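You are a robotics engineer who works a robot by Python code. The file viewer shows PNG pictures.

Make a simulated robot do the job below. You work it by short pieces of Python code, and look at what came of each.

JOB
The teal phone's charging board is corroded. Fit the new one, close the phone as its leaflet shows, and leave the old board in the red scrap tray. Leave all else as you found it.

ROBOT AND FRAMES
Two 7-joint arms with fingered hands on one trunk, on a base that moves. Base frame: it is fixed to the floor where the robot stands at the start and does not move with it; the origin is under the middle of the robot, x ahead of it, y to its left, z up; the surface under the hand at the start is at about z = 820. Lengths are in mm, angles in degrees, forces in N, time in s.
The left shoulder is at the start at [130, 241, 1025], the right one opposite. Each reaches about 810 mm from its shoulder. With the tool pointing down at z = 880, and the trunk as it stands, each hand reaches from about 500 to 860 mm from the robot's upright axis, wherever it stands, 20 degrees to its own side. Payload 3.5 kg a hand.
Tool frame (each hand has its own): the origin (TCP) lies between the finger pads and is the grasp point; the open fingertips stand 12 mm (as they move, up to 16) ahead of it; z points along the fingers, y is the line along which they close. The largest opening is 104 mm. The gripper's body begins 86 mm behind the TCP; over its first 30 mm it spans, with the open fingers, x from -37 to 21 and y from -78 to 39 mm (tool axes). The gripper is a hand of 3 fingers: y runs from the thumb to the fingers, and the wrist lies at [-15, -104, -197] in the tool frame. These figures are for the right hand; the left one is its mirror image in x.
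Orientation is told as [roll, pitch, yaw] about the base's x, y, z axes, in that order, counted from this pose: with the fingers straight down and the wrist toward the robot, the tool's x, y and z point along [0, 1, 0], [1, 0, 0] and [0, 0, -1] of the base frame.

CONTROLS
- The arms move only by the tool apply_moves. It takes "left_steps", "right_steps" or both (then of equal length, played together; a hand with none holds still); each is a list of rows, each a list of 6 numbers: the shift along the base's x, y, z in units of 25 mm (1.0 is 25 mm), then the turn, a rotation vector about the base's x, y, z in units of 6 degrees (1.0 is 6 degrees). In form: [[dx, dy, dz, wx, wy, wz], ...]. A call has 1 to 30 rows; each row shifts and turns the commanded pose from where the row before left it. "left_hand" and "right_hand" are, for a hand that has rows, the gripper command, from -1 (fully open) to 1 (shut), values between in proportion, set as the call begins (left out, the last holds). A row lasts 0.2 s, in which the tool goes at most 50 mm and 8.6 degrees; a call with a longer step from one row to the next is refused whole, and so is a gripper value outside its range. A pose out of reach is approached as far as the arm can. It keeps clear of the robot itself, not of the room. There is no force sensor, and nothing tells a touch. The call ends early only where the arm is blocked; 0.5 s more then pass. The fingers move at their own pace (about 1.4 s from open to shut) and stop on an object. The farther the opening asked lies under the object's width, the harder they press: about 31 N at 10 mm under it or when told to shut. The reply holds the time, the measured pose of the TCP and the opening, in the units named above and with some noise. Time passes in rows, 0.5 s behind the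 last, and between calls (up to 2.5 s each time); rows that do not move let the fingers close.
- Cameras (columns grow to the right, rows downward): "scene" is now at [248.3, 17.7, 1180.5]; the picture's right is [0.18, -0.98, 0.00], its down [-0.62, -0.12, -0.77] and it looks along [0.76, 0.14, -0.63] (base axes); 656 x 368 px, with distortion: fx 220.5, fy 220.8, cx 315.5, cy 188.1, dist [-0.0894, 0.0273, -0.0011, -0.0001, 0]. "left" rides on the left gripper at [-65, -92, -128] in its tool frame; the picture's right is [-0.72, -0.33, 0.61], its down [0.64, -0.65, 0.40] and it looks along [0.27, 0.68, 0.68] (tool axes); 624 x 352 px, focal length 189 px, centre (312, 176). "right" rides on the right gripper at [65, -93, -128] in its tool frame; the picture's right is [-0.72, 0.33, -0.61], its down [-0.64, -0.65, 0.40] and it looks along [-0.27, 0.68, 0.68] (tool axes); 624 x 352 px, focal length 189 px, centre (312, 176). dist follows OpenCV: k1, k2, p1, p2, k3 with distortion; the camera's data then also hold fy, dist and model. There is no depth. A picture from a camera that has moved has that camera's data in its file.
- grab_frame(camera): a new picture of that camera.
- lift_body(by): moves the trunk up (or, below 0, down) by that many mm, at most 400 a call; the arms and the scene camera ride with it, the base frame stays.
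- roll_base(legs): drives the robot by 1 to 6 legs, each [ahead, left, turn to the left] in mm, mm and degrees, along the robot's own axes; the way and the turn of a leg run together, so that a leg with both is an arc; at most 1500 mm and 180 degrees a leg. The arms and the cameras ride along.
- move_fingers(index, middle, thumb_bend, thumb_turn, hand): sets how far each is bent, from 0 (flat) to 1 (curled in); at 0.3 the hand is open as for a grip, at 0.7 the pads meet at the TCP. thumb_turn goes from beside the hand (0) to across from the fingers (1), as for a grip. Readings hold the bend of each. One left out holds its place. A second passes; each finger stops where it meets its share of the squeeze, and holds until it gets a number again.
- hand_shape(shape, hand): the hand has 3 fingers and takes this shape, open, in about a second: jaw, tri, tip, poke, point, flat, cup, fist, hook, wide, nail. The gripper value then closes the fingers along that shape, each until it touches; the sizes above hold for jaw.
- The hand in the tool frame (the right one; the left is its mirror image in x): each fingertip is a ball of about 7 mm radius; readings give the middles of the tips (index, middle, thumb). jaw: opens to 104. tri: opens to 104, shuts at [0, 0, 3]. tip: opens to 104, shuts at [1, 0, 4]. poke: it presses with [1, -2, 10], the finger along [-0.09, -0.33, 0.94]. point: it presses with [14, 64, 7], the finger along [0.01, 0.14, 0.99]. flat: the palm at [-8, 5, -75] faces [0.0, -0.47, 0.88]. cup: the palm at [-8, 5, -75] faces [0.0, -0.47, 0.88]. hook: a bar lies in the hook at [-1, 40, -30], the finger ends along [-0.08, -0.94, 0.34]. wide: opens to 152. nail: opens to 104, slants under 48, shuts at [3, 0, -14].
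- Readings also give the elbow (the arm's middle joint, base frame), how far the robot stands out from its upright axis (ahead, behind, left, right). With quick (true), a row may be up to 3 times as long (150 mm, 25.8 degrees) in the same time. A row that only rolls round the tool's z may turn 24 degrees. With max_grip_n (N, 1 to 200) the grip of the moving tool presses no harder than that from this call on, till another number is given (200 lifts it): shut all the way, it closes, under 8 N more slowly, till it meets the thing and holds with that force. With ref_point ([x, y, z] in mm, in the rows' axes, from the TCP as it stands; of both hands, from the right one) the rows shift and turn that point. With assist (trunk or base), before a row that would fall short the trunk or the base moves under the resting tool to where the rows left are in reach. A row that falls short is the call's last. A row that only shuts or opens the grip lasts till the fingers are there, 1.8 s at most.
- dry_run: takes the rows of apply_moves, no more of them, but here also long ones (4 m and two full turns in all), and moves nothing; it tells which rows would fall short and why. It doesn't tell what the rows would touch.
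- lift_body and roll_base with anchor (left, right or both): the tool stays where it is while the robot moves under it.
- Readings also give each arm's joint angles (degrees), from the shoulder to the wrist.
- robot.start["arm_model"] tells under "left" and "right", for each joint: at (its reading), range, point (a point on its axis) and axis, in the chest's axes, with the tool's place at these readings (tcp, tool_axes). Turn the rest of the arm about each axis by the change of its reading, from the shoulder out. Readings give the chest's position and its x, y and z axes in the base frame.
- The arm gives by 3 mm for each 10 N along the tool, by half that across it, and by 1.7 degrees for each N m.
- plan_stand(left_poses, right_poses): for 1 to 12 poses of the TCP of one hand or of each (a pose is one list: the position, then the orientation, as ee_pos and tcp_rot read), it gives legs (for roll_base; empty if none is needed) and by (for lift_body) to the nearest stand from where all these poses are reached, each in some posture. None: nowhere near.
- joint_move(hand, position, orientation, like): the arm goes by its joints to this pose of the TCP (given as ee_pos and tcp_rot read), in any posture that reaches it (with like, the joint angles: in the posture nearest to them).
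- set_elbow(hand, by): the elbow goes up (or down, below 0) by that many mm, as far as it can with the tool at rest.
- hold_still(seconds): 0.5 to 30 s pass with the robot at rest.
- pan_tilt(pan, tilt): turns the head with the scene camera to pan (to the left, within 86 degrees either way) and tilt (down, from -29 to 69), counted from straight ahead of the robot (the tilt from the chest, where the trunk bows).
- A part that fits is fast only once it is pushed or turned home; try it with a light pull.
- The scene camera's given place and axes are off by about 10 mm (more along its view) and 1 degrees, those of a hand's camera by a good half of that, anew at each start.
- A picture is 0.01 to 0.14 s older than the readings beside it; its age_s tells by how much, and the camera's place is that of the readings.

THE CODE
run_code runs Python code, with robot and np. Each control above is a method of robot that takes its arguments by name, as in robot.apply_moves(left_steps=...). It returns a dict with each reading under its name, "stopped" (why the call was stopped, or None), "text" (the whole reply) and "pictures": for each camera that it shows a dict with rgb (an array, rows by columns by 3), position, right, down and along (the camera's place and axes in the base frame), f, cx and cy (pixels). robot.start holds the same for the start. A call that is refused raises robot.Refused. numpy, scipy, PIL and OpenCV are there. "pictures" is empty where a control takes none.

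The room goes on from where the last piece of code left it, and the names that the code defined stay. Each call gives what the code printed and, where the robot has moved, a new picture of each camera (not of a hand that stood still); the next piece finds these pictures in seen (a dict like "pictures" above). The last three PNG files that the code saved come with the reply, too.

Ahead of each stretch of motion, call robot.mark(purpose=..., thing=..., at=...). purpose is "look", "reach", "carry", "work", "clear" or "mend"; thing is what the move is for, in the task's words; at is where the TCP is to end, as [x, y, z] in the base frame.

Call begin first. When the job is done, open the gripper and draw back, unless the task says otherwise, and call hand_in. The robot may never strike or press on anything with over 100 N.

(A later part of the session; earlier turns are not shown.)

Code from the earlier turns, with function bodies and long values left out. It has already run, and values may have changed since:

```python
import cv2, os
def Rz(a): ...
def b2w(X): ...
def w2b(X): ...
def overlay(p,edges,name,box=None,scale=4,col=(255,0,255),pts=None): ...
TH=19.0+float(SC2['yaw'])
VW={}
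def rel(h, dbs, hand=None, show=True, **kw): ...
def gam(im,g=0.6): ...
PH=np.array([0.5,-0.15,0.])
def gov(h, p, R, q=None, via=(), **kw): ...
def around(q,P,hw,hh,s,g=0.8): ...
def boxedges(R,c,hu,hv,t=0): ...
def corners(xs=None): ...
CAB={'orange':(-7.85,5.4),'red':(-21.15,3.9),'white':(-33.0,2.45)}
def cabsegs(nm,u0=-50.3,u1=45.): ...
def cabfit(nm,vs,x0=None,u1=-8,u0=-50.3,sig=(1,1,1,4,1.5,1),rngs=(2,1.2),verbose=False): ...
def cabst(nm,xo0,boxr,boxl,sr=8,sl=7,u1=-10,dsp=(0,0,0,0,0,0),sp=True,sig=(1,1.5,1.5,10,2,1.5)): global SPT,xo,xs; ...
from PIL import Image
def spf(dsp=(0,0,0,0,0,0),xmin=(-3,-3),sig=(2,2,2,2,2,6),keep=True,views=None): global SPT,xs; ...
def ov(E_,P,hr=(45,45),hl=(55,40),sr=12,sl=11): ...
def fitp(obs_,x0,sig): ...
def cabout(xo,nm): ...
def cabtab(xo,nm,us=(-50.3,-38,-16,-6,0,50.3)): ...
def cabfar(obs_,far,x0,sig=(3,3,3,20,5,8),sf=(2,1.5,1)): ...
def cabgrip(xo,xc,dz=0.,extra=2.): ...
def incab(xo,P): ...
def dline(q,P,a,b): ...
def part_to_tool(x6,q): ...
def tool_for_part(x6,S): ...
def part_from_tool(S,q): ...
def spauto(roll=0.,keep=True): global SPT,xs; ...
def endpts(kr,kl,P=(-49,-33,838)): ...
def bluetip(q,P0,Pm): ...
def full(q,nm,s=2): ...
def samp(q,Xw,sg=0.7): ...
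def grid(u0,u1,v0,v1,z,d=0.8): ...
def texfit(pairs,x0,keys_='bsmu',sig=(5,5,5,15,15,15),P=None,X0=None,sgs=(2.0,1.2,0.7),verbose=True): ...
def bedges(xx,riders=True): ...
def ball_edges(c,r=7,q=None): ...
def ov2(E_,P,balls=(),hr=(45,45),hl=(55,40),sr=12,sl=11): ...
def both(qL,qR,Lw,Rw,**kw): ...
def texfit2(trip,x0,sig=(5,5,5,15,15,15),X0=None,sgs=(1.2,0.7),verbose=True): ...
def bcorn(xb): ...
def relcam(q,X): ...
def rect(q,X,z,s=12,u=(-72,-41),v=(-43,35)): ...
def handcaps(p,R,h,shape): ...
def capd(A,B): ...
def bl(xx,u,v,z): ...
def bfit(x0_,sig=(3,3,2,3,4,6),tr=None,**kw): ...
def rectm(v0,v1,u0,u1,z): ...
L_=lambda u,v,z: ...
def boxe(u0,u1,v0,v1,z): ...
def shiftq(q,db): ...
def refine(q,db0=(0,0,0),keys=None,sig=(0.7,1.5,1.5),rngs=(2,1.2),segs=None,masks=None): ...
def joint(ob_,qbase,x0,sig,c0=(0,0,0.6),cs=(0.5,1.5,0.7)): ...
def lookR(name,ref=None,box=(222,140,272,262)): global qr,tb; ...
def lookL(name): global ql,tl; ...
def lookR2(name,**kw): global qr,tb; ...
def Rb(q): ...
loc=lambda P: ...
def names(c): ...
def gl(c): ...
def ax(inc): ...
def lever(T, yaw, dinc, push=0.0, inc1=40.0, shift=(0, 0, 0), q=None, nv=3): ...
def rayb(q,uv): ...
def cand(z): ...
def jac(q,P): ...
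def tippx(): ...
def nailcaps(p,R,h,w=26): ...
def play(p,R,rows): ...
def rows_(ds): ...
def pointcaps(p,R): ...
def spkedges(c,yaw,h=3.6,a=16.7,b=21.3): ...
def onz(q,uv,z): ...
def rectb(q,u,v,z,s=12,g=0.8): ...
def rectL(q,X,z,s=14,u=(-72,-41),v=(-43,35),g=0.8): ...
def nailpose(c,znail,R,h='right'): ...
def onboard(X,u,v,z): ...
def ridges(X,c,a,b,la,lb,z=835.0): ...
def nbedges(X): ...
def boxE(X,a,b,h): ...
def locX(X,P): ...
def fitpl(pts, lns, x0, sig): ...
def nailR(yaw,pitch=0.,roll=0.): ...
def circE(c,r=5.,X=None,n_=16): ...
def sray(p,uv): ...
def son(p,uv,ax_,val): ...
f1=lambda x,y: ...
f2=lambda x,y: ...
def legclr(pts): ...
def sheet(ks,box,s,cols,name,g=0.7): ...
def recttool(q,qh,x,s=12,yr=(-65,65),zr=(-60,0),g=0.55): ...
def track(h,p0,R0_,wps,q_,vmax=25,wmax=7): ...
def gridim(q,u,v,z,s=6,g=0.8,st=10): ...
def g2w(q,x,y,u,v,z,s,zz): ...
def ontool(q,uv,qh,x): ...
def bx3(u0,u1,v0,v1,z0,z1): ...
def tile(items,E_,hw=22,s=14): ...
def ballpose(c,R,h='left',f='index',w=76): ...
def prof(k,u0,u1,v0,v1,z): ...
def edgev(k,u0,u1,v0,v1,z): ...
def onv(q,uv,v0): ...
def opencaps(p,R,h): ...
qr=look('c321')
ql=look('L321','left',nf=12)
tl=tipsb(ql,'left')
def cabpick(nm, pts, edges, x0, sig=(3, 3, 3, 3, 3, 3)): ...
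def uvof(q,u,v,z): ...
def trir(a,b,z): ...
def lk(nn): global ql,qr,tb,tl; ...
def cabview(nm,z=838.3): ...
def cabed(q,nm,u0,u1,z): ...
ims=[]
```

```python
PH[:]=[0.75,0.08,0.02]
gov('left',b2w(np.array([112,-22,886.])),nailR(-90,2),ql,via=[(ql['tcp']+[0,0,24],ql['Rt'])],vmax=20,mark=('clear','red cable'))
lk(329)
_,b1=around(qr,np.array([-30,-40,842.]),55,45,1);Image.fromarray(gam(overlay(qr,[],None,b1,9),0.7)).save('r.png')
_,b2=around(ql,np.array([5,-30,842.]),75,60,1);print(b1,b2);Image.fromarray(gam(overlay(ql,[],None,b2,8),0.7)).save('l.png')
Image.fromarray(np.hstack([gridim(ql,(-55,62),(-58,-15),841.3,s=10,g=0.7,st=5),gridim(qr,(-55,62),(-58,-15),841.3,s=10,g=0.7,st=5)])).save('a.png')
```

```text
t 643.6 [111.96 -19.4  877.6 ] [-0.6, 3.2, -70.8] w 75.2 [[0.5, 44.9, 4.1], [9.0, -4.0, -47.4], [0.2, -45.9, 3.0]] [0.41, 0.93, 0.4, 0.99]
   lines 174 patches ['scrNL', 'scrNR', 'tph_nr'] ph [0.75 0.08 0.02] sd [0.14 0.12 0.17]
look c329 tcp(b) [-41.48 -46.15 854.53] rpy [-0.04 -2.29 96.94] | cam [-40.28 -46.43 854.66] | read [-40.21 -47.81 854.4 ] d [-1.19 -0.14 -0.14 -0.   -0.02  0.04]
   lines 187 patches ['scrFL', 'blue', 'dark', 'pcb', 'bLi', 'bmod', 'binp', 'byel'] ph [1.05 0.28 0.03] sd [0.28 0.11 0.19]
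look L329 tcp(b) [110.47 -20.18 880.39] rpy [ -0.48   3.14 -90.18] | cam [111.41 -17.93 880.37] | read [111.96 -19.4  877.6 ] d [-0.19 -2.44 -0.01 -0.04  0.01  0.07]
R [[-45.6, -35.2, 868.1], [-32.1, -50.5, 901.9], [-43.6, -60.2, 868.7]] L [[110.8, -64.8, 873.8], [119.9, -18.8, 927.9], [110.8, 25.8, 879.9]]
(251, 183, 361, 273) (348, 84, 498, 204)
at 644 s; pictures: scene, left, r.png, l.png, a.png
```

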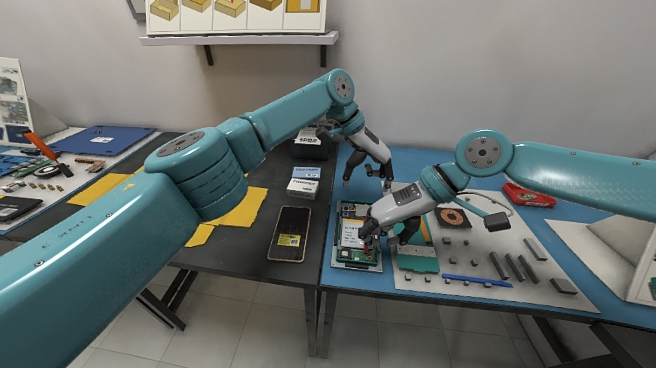

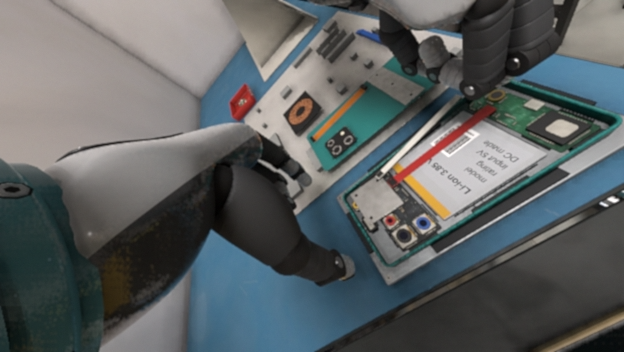

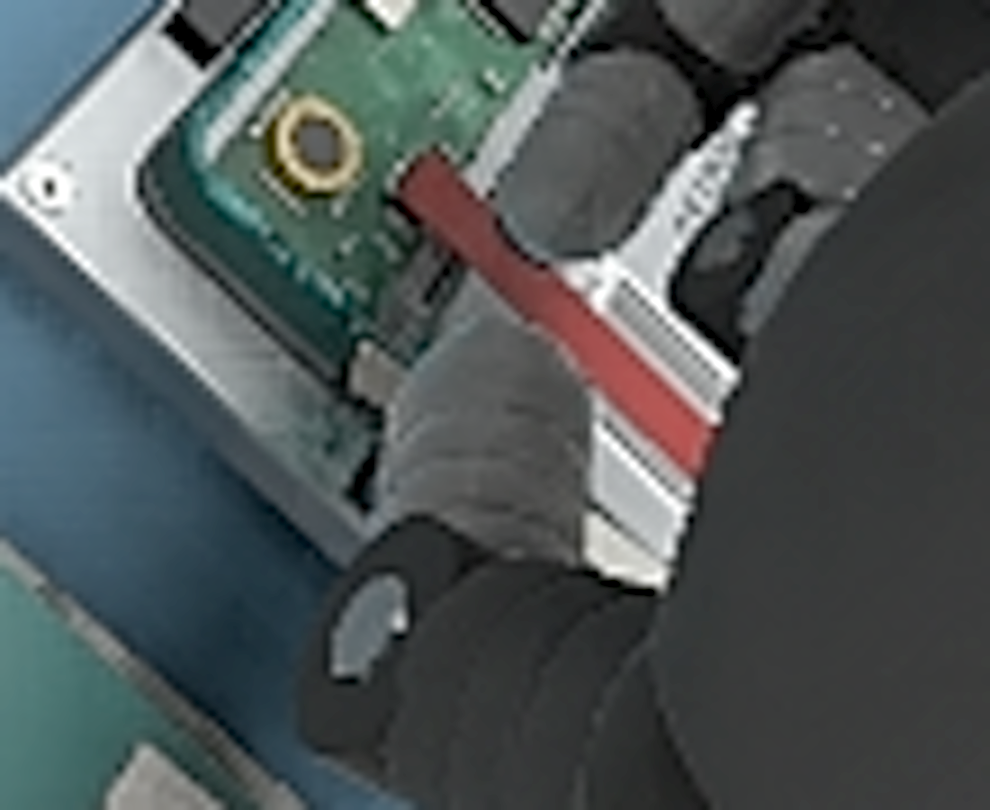

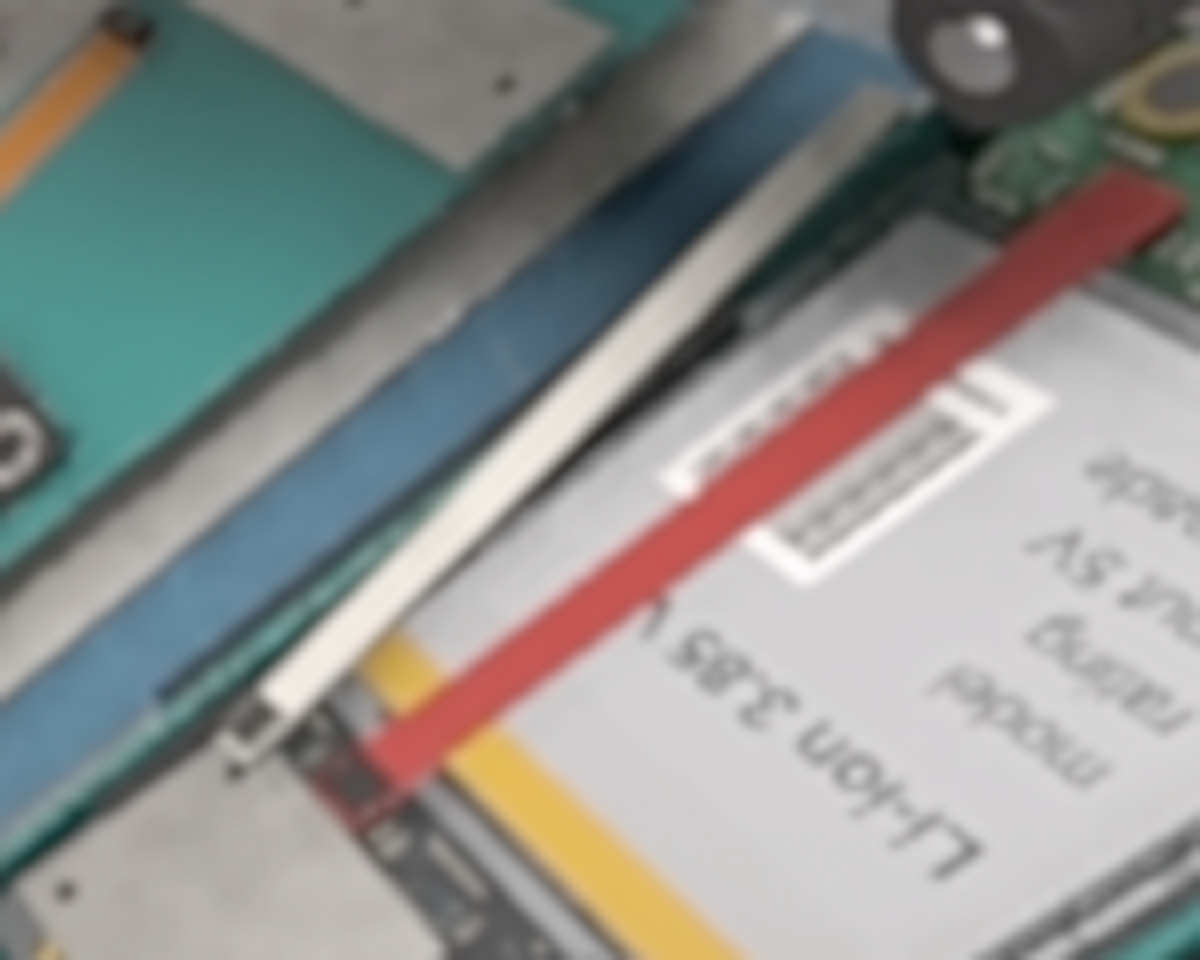

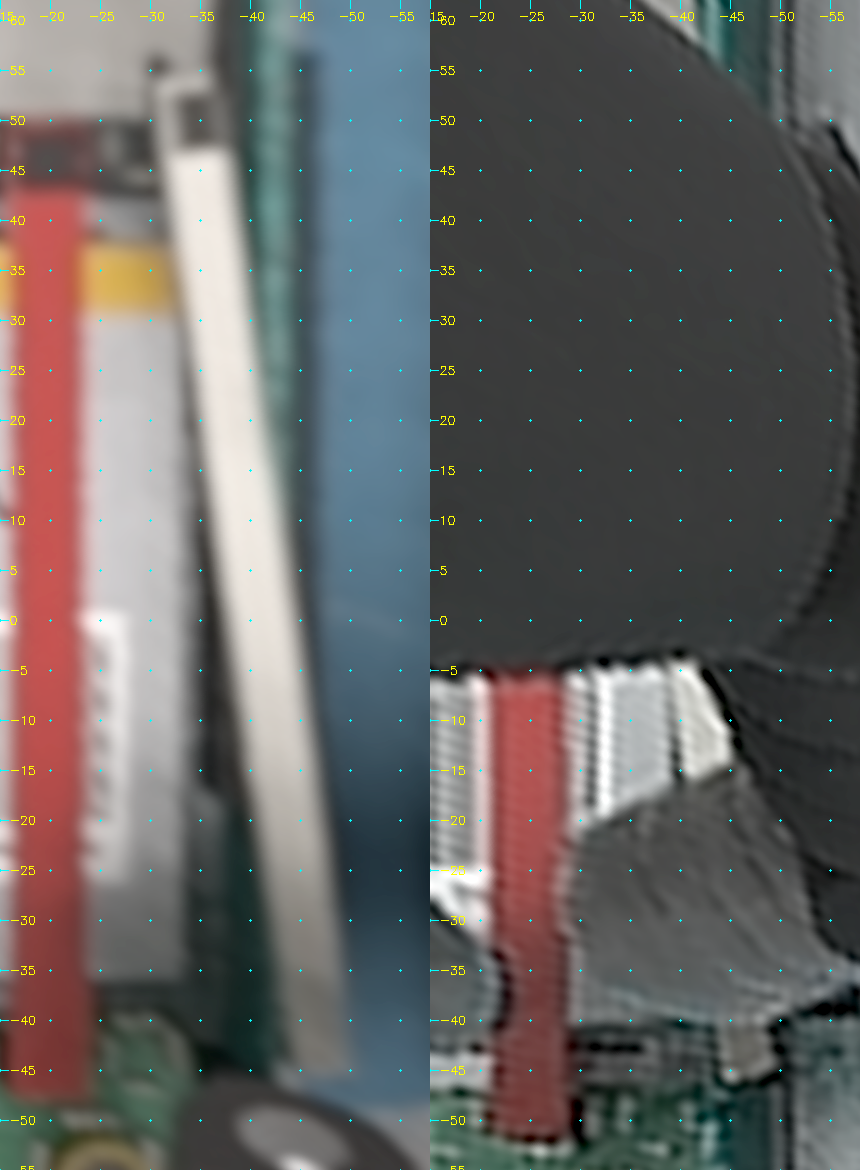

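```python
Rl=nailR(-90,5);pl_=ballpose((50.5,-33.6,853),Rl);print(w2b(pl_),capd(opencaps(pl_,Rl,'left'),nailcaps(qr['tcp'],qr['Rt'],'right',10)))
gov('left',pl_,Rl,ql,via=[(pl_+Rz(TH)@np.array([14,-6,11.]),nailR(-90,4.5))],vmax=18,mark=('reach','white cable'))
lk(330)
_,b2=around(ql,np.array([45,-32,842.]),40,35,1);print(b2);Image.fromarray(gam(overlay(ql,ball_edges(tl[0],7,ql),None,b2,13),0.7)).save('l.png')
```

```text
[ 50.2    9.88 860.82] (np.float64(37.6), 7, 7)
t 644.9 [ 51.1   10.44 857.5 ] [0.1, 4.8, -70.6] w 74.9 [[0.5, 44.9, 4.1], [9.0, -4.0, -47.4], [0.2, -45.9, 3.0]] [0.41, 0.93, 0.4, 0.99]
   lines 173 patches ['scrNL', 'scrNR', 'tph_nr'] ph [0.75 0.08 0.02] sd [0.16 0.12 0.17]
look c330 tcp(b) [-41.46 -46.03 854.49] rpy [-0.02 -2.3  96.93] | cam [-40.26 -46.29 854.6 ] | read [-40.15 -47.63 854.3 ] d [-1.18 -0.13 -0.09 -0.01 -0.02  0.04]
   lines 155 patches ['scrNL', 'blue', 'red', 'bLi', 'bmod', 'binp', 'byel'] ph [0.91 0.12 0.04] sd [0.21 0.11 0.24]
look L330 tcp(b) [ 50.45   9.83 859.87] rpy [  0.21   4.85 -89.91] | cam [ 51.19  10.82 858.45] | read [ 51.1   10.44 857.5 ] d [-0.58 -1.17  1.29 -0.06 -0.06  0.08]
R [[-45.6, -35.1, 868.1], [-32.1, -50.4, 901.8], [-43.6, -60.1, 868.7]] L [[51.0, -34.6, 852.0], [59.3, 9.8, 907.5], [50.6, 55.8, 860.8]]
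(274, 146, 354, 216)
at 645 s; pictures: scene, left, l.png
```

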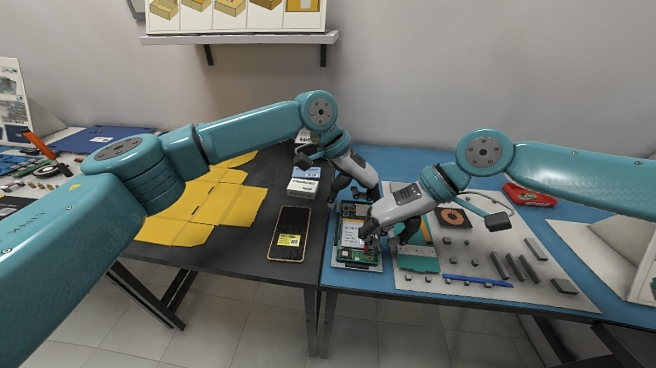

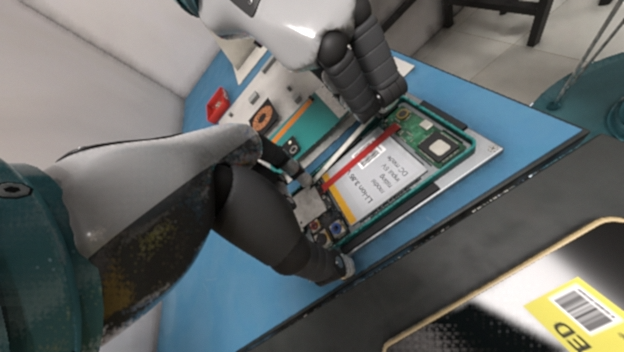

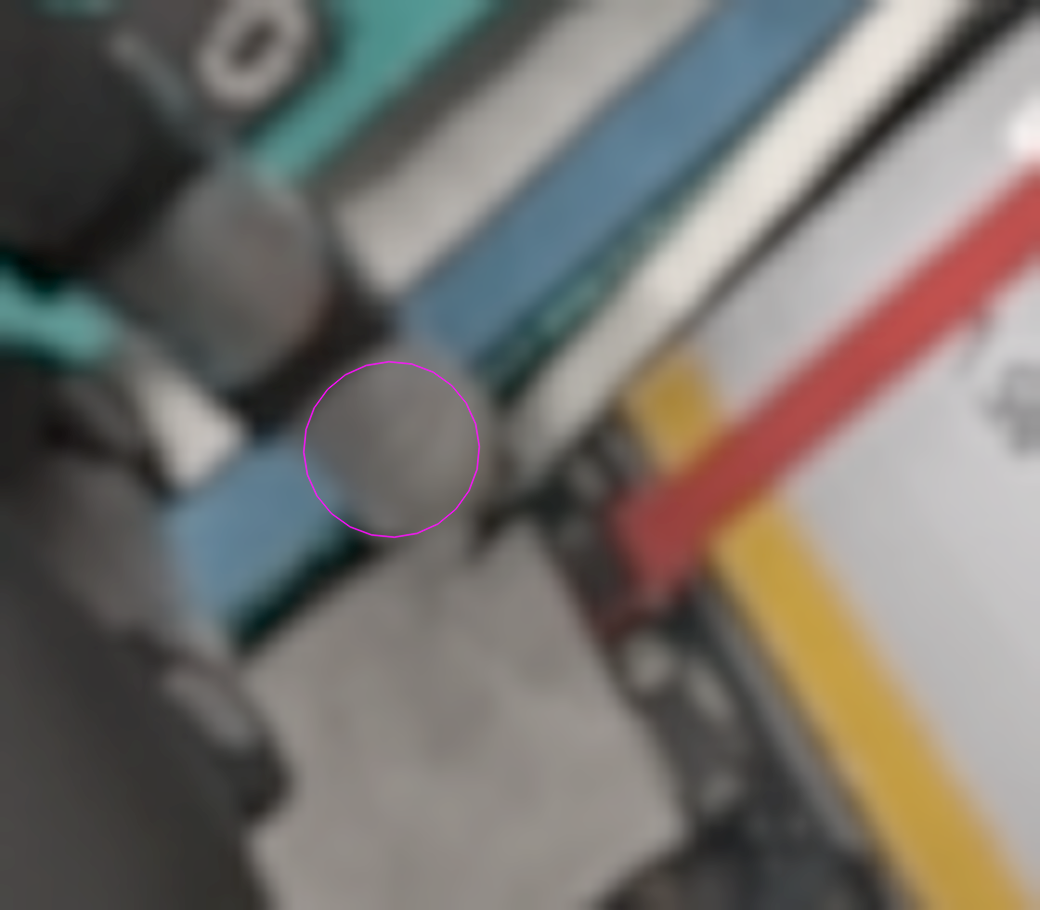

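```python
robot.mark(purpose='work',thing='white cable',at=[float(x) for x in b2w(w2b(ql['tcp'])+[-3.5,1,-6])])
rel('left',[(0.7,0.2,-2.5),(0.3,0,-2.3),(0,0,-2),(0,0,0),(-1,0.2,0),(-1.2,0.2,0),(-1.2,0.2,0),(-1.1,0.2,0),(0,0,0)])
lk(331)
def whview(z=841.3):
    _,b1=around(qr,np.array([-40,-40,842.]),50,45,1);Image.fromarray(gam(overlay(qr,[],None,b1,9),0.7)).save('r.png')
    _,b2=around(ql,np.array([5,-33,842.]),65,55,1);print(b1,b2);Image.fromarray(gam(overlay(ql,ball_edges(tl[0],7,ql),None,b2,8),0.7)).save('l.png')
    Image.fromarray(np.hstack([gridim(ql,(-58,62),(-58,-15),z,s=10,g=0.7,st=5),gridim(qr,(-58,62),(-58,-15),z,s=10,g=0.7,st=5)])).save('a.png')
whview()
```

```text
t 647.2 stop None [ 49.76  11.75 853.2 ] [0.2, 4.5, -70.6] w 75.8 [[0.5, 44.9, 4.1], [9.0, -4.0, -47.4], [0.2, -45.9, 3.0]]
   lines 174 patches ['scrNR', 'tph_nr'] ph [0.75 0.08 0.02] sd [0.15 0.12 0.17]
look c331 tcp(b) [-41.58 -45.91 854.61] rpy [-0.05 -2.3  96.95] | cam [-40.34 -46.27 854.59] | read [-40.24 -47.59 854.3 ] d [-1.26 -0.09  0.01  0.   -0.02  0.05]
   lines 147 patches ['scrNL', 'blue', 'red', 'bLi', 'bmod', 'binp', 'byel'] ph [0.77 0.13 0.04] sd [0.2  0.1  0.22]
look L331 tcp(b) [ 49.13  11.27 855.71] rpy [  0.14   4.56 -89.79] | cam [ 49.22  12.65 854.78] | read [ 49.76  11.75 853.2 ] d [ 0.23 -1.21  0.8  -0.05 -0.06 -0.  ]
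R [[-45.7, -35.0, 868.2], [-32.2, -50.3, 901.9], [-43.7, -60.0, 868.8]] L [[49.8, -33.2, 848.1], [58.0, 11.5, 903.3], [49.2, 57.3, 856.4]]
(248, 176, 348, 266) (274, 98, 404, 208)
at 647 s; pictures: scene, left, r.png, l.png, a.png
```

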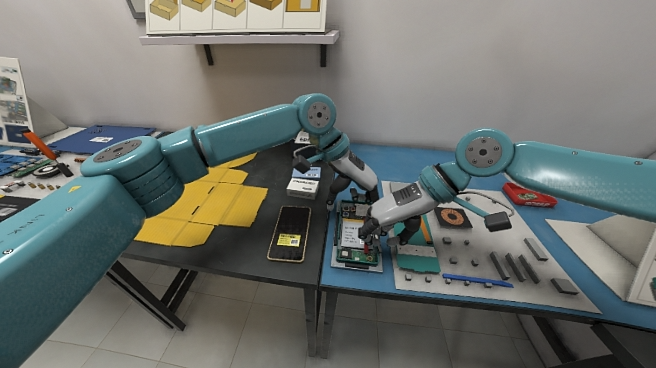

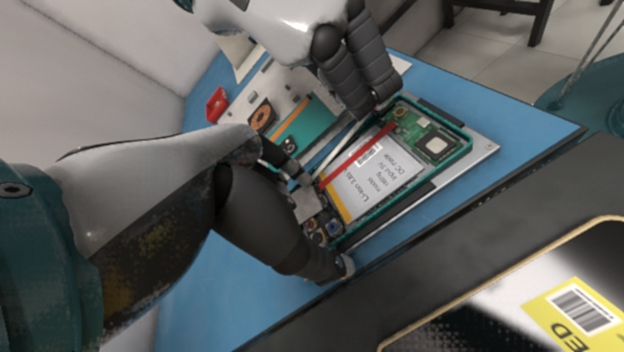

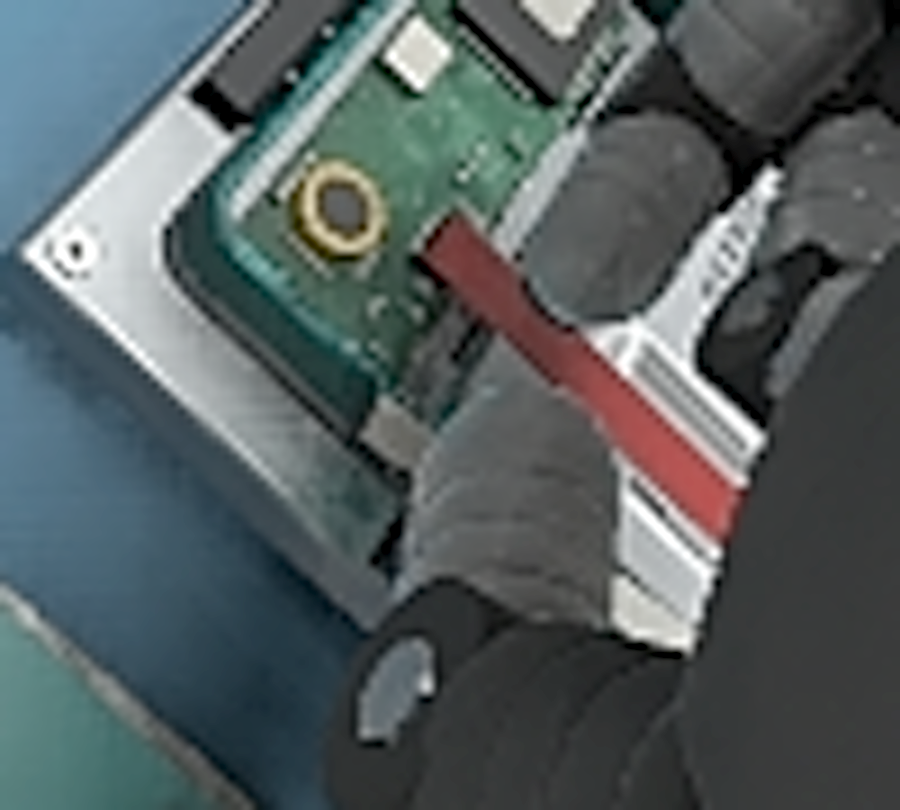

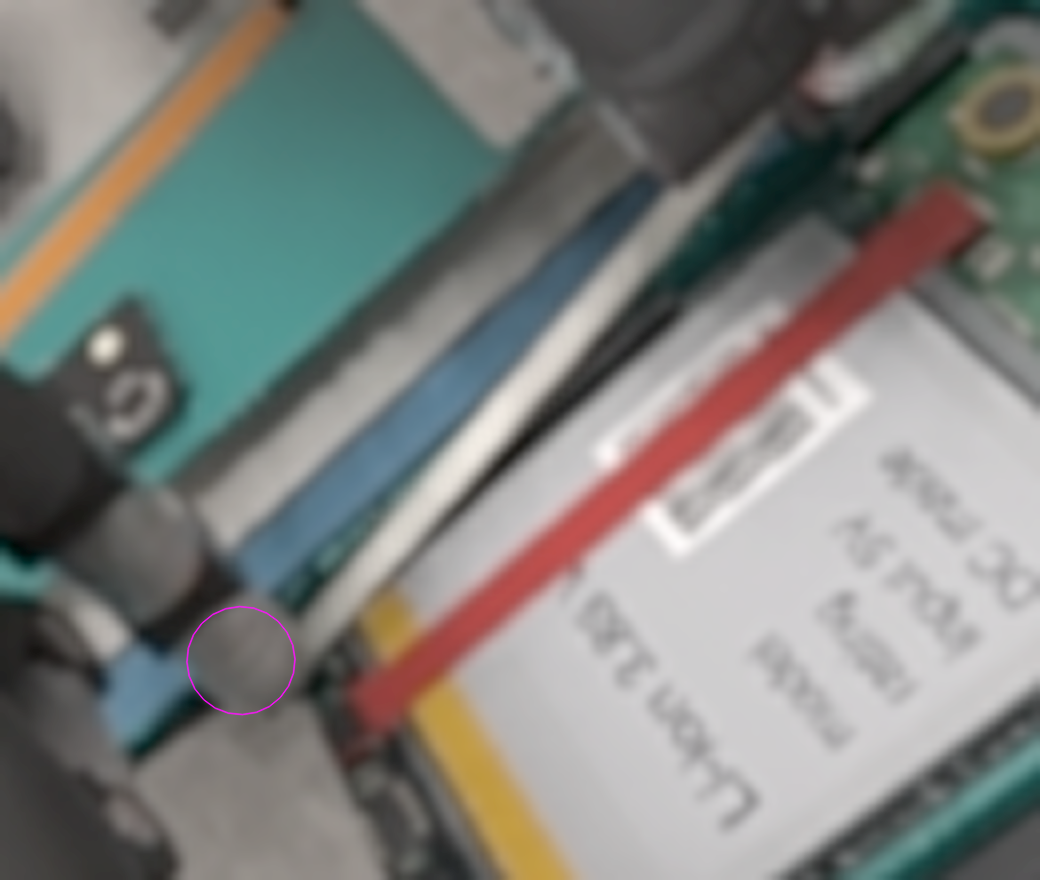

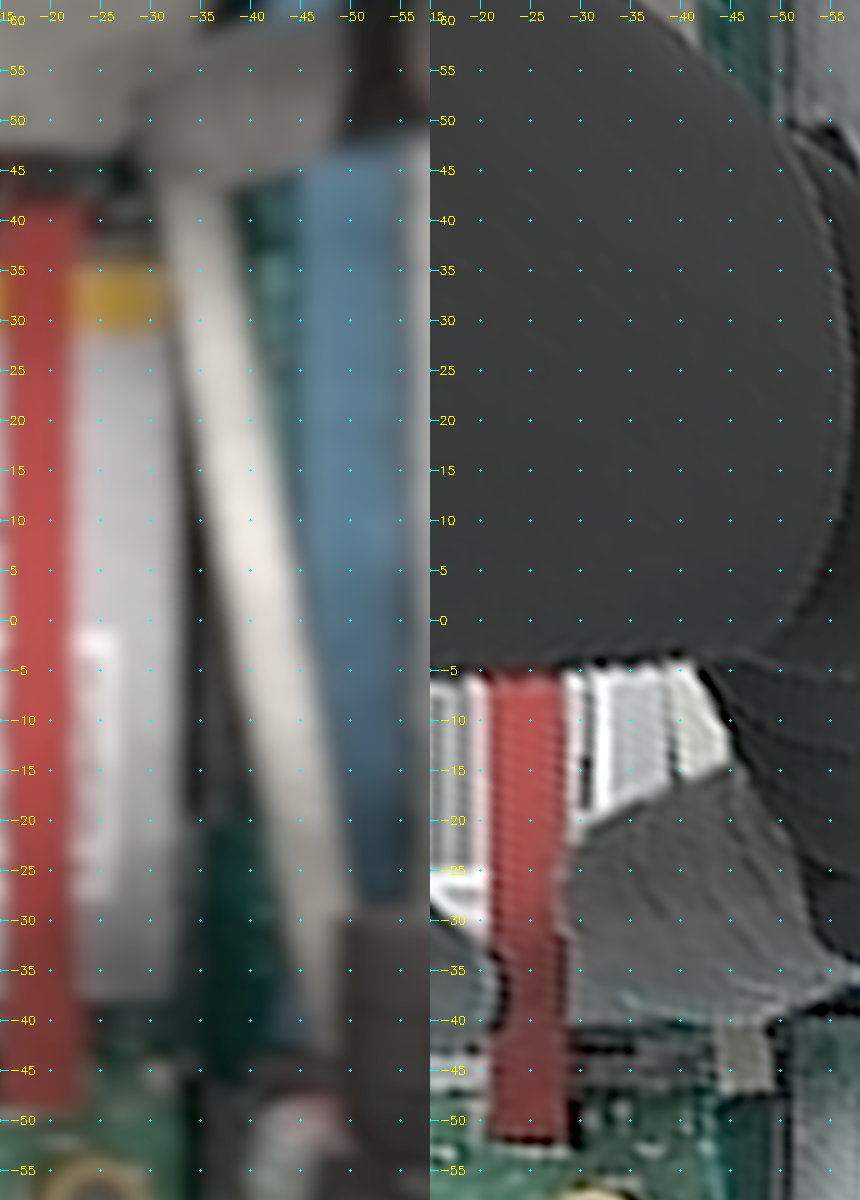

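```python
rel('left',[(-1.0,0.1,-0.3),(-0.9,0.1,-0.6),(-0.7,0.1,-0.9),(0,0,-0.7),(0,0,0)])
lk(332);whview(843)
```

```text
t 648.6 stop None [ 49.02  13.28 853.6 ] [0.3, 4.1, -70.4] w 75.8 [[0.5, 44.9, 4.1], [9.0, -4.0, -47.4], [0.2, -45.9, 3.0]]
   lines 173 patches ['scrNL', 'scrNR', 'tph_nr'] ph [0.75 0.08 0.02] sd [0.15 0.12 0.16]
look c332 tcp(b) [-41.63 -45.95 854.56] rpy [-0.03 -2.28 96.94] | cam [-40.44 -46.24 854.59] | read [-40.34 -47.56 854.3 ] d [-1.18 -0.09  0.01 -0.02 -0.01  0.04]
   lines 145 patches ['scrNL', 'blue', 'red', 'bLi', 'bmod', 'binp', 'byel'] ph [0.61 0.17 0.  ] sd [0.2  0.11 0.22]
look L332 tcp(b) [ 47.67  11.48 855.26] rpy [  0.19   4.16 -89.65] | cam [ 48.12  12.39 853.4 ] | read [ 49.02  13.28 853.6 ] d [-0.18 -0.98  1.81 -0.01 -0.03 -0.01]
R [[-45.8, -35.0, 868.1], [-32.3, -50.3, 901.9], [-43.8, -60.0, 868.7]] L [[48.5, -33.0, 847.9], [56.5, 12.1, 902.9], [47.6, 57.5, 855.6]]
(248, 176, 348, 266) (273, 99, 403, 209)
at 649 s; pictures: scene, r.png, l.png, a.png
```

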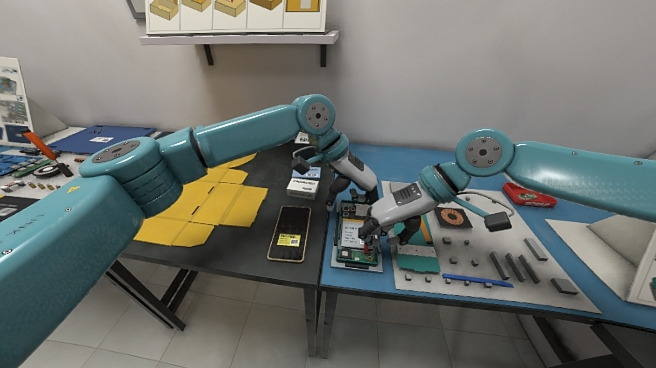

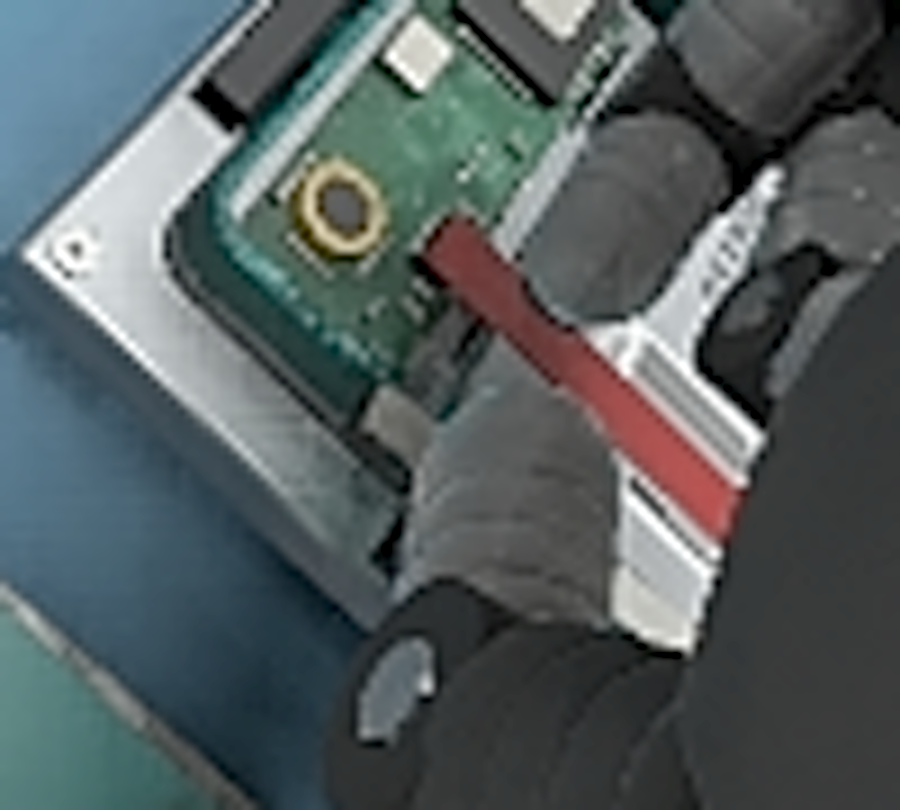

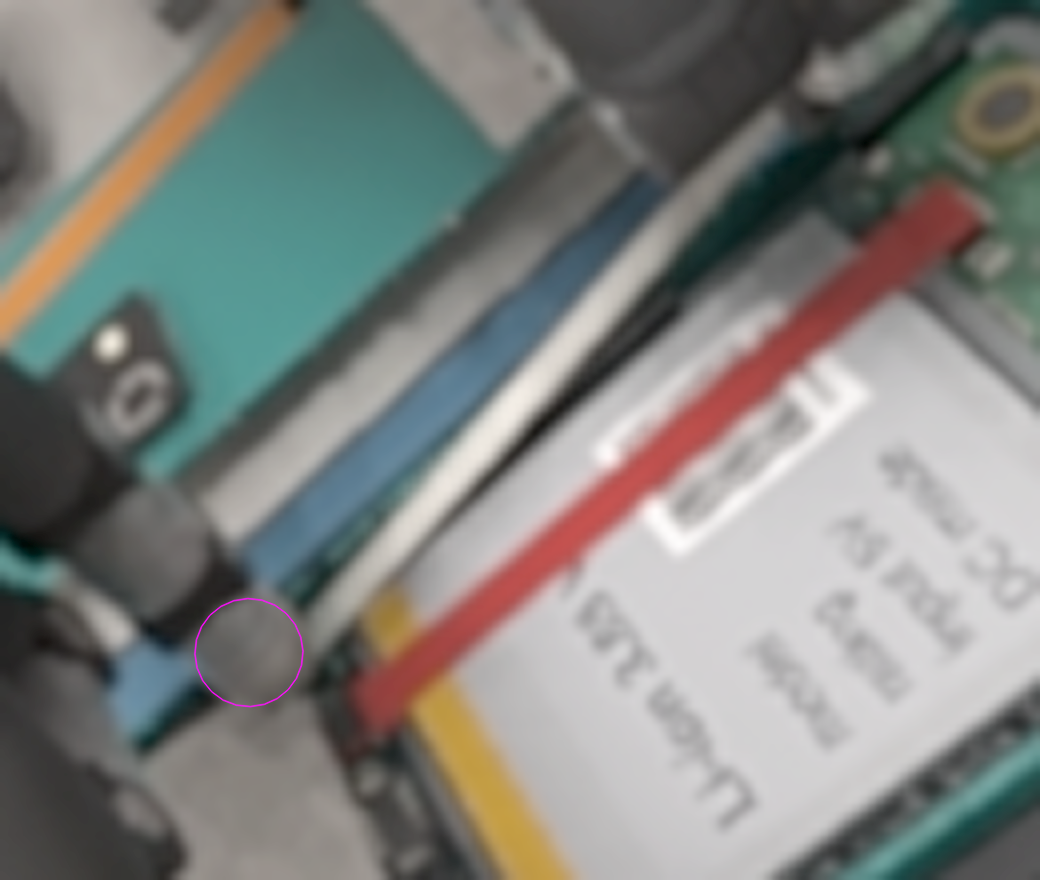

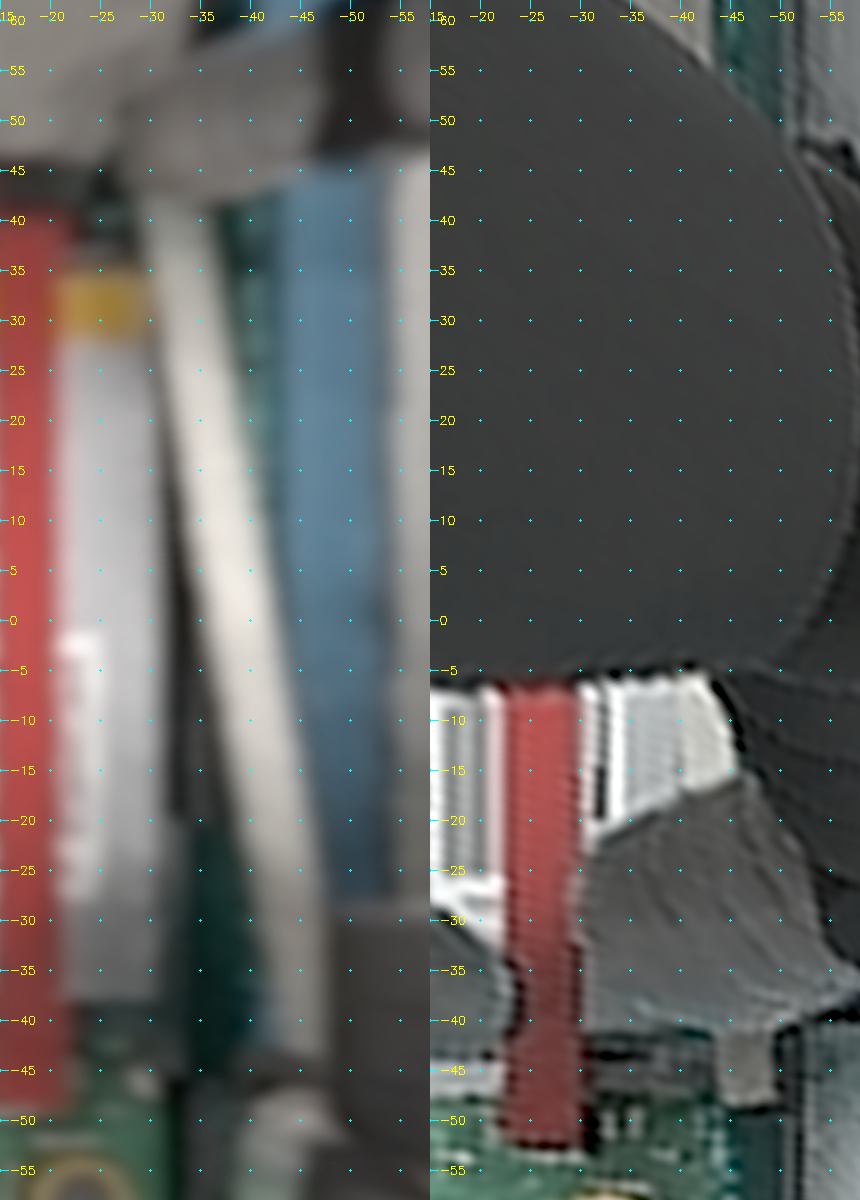

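```python
ims=[]
for k in ['L329','L330','L331','L332']:
    im=gridim(VW[k],(30,92),(-46,6),838.2,s=8,g=0.7,st=10);cv2.putText(im,k,(30,45),0,0.7,(255,255,0),2);ims.append(im)
Image.fromarray(np.hstack(ims)).save('a.png')
def edgeu(k,u0,u1,v0,v1,z):
    im=rectb(VW[k],(u0,u1),(v0,v1),z,10,1.0).astype(float).mean((1,2));uu=np.arange(u1,u0,-0.1)[:len(im)];g=np.abs(np.gradient(im));return round(float(uu[g.argmax()]),2)
for k in ['L324','L325','L329','L330','L331','L332']:
    print(k,VW[k]['ph'].round(2),[edgeu(k,45,54,v-2,v+2,838.2) for v in (-5,-10,-21,-27)],edgeu(k,80,90,-20,-14,838.2))
```

```text
L324 [ 0.78 -0.04  0.  ] [48.9, 49.1, 49.5, 49.6] 85.3
L325 [ 0.75 -0.07  0.08] [47.4, 47.7, 47.6, 48.1] 80.1
L329 [1.05 0.28 0.03] [50.5, 50.5, 50.1, 50.3] 86.6
L330 [0.91 0.12 0.04] [48.4, 48.9, 48.9, 49.0] 85.2
L331 [0.77 0.13 0.04] [48.2, 48.9, 48.5, 48.0] 81.4
L332 [0.61 0.17 0.  ] [47.8, 48.6, 48.5, 47.8] 80.1
at 649 s; pictures: a.png
```

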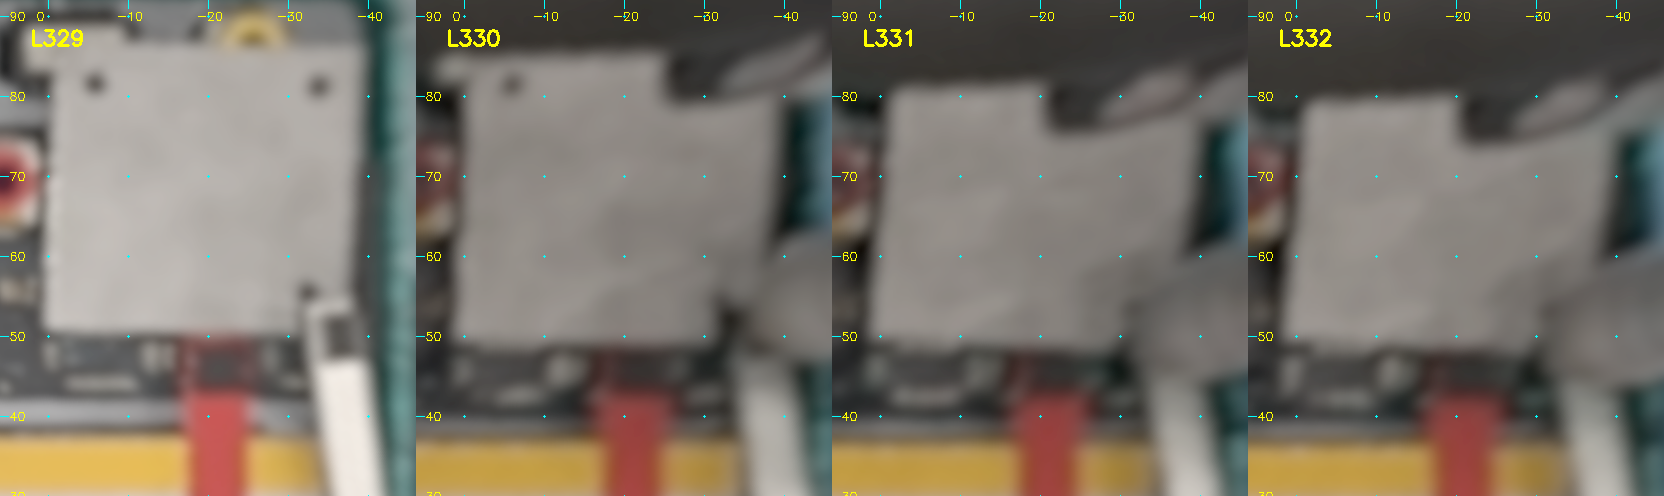

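```python
rel('left',[(-0.8,0,0.2),(-0.8,0,0.1),(-0.6,0,0),(0,0,0)])
lk(333);whview(845)
print([edgeu('L333',45,54,v-2,v+2,838.2) for v in (-5,-10,-21,-27)])
```

```text
t 649.6 stop None [ 45.22  12.7  852.8 ] [0.4, 4.2, -70.3] w 77.2 [[0.5, 44.9, 4.1], [9.0, -4.0, -47.4], [0.2, -45.9, 3.0]]
   lines 174 patches ['scrNL', 'scrNR', 'tph_nr'] ph [0.75 0.08 0.02] sd [0.15 0.12 0.17]
look c333 tcp(b) [-41.59 -45.92 854.59] rpy [-0.04 -2.29 96.95] | cam [-40.39 -46.26 854.61] | read [-40.43 -47.53 854.4 ] d [-1.21 -0.08 -0.02 -0.01 -0.02  0.04]
   lines 145 patches ['scrNL', 'blue', 'bLi', 'bmod', 'binp', 'byel'] ph [0.38 0.06 0.03] sd [0.19 0.1  0.23]
look L333 tcp(b) [ 44.51  12.24 853.34] rpy [  0.07   4.67 -89.86] | cam [ 44.47  14.87 851.44] | read [ 45.22  12.7  852.8 ] d [ 0.75 -2.62  1.86  0.   -0.03  0.1 ]
R [[-45.8, -35.0, 868.2], [-32.2, -50.3, 901.9], [-43.7, -60.0, 868.8]] L [[45.1, -32.2, 845.6], [53.5, 12.4, 900.9], [44.6, 58.2, 854.1]]
(248, 176, 348, 266) (269, 100, 399, 210)
[50.4, 50.2, 50.0, 50.2]
at 651 s; pictures: scene, left, r.png, l.png, a.png
```

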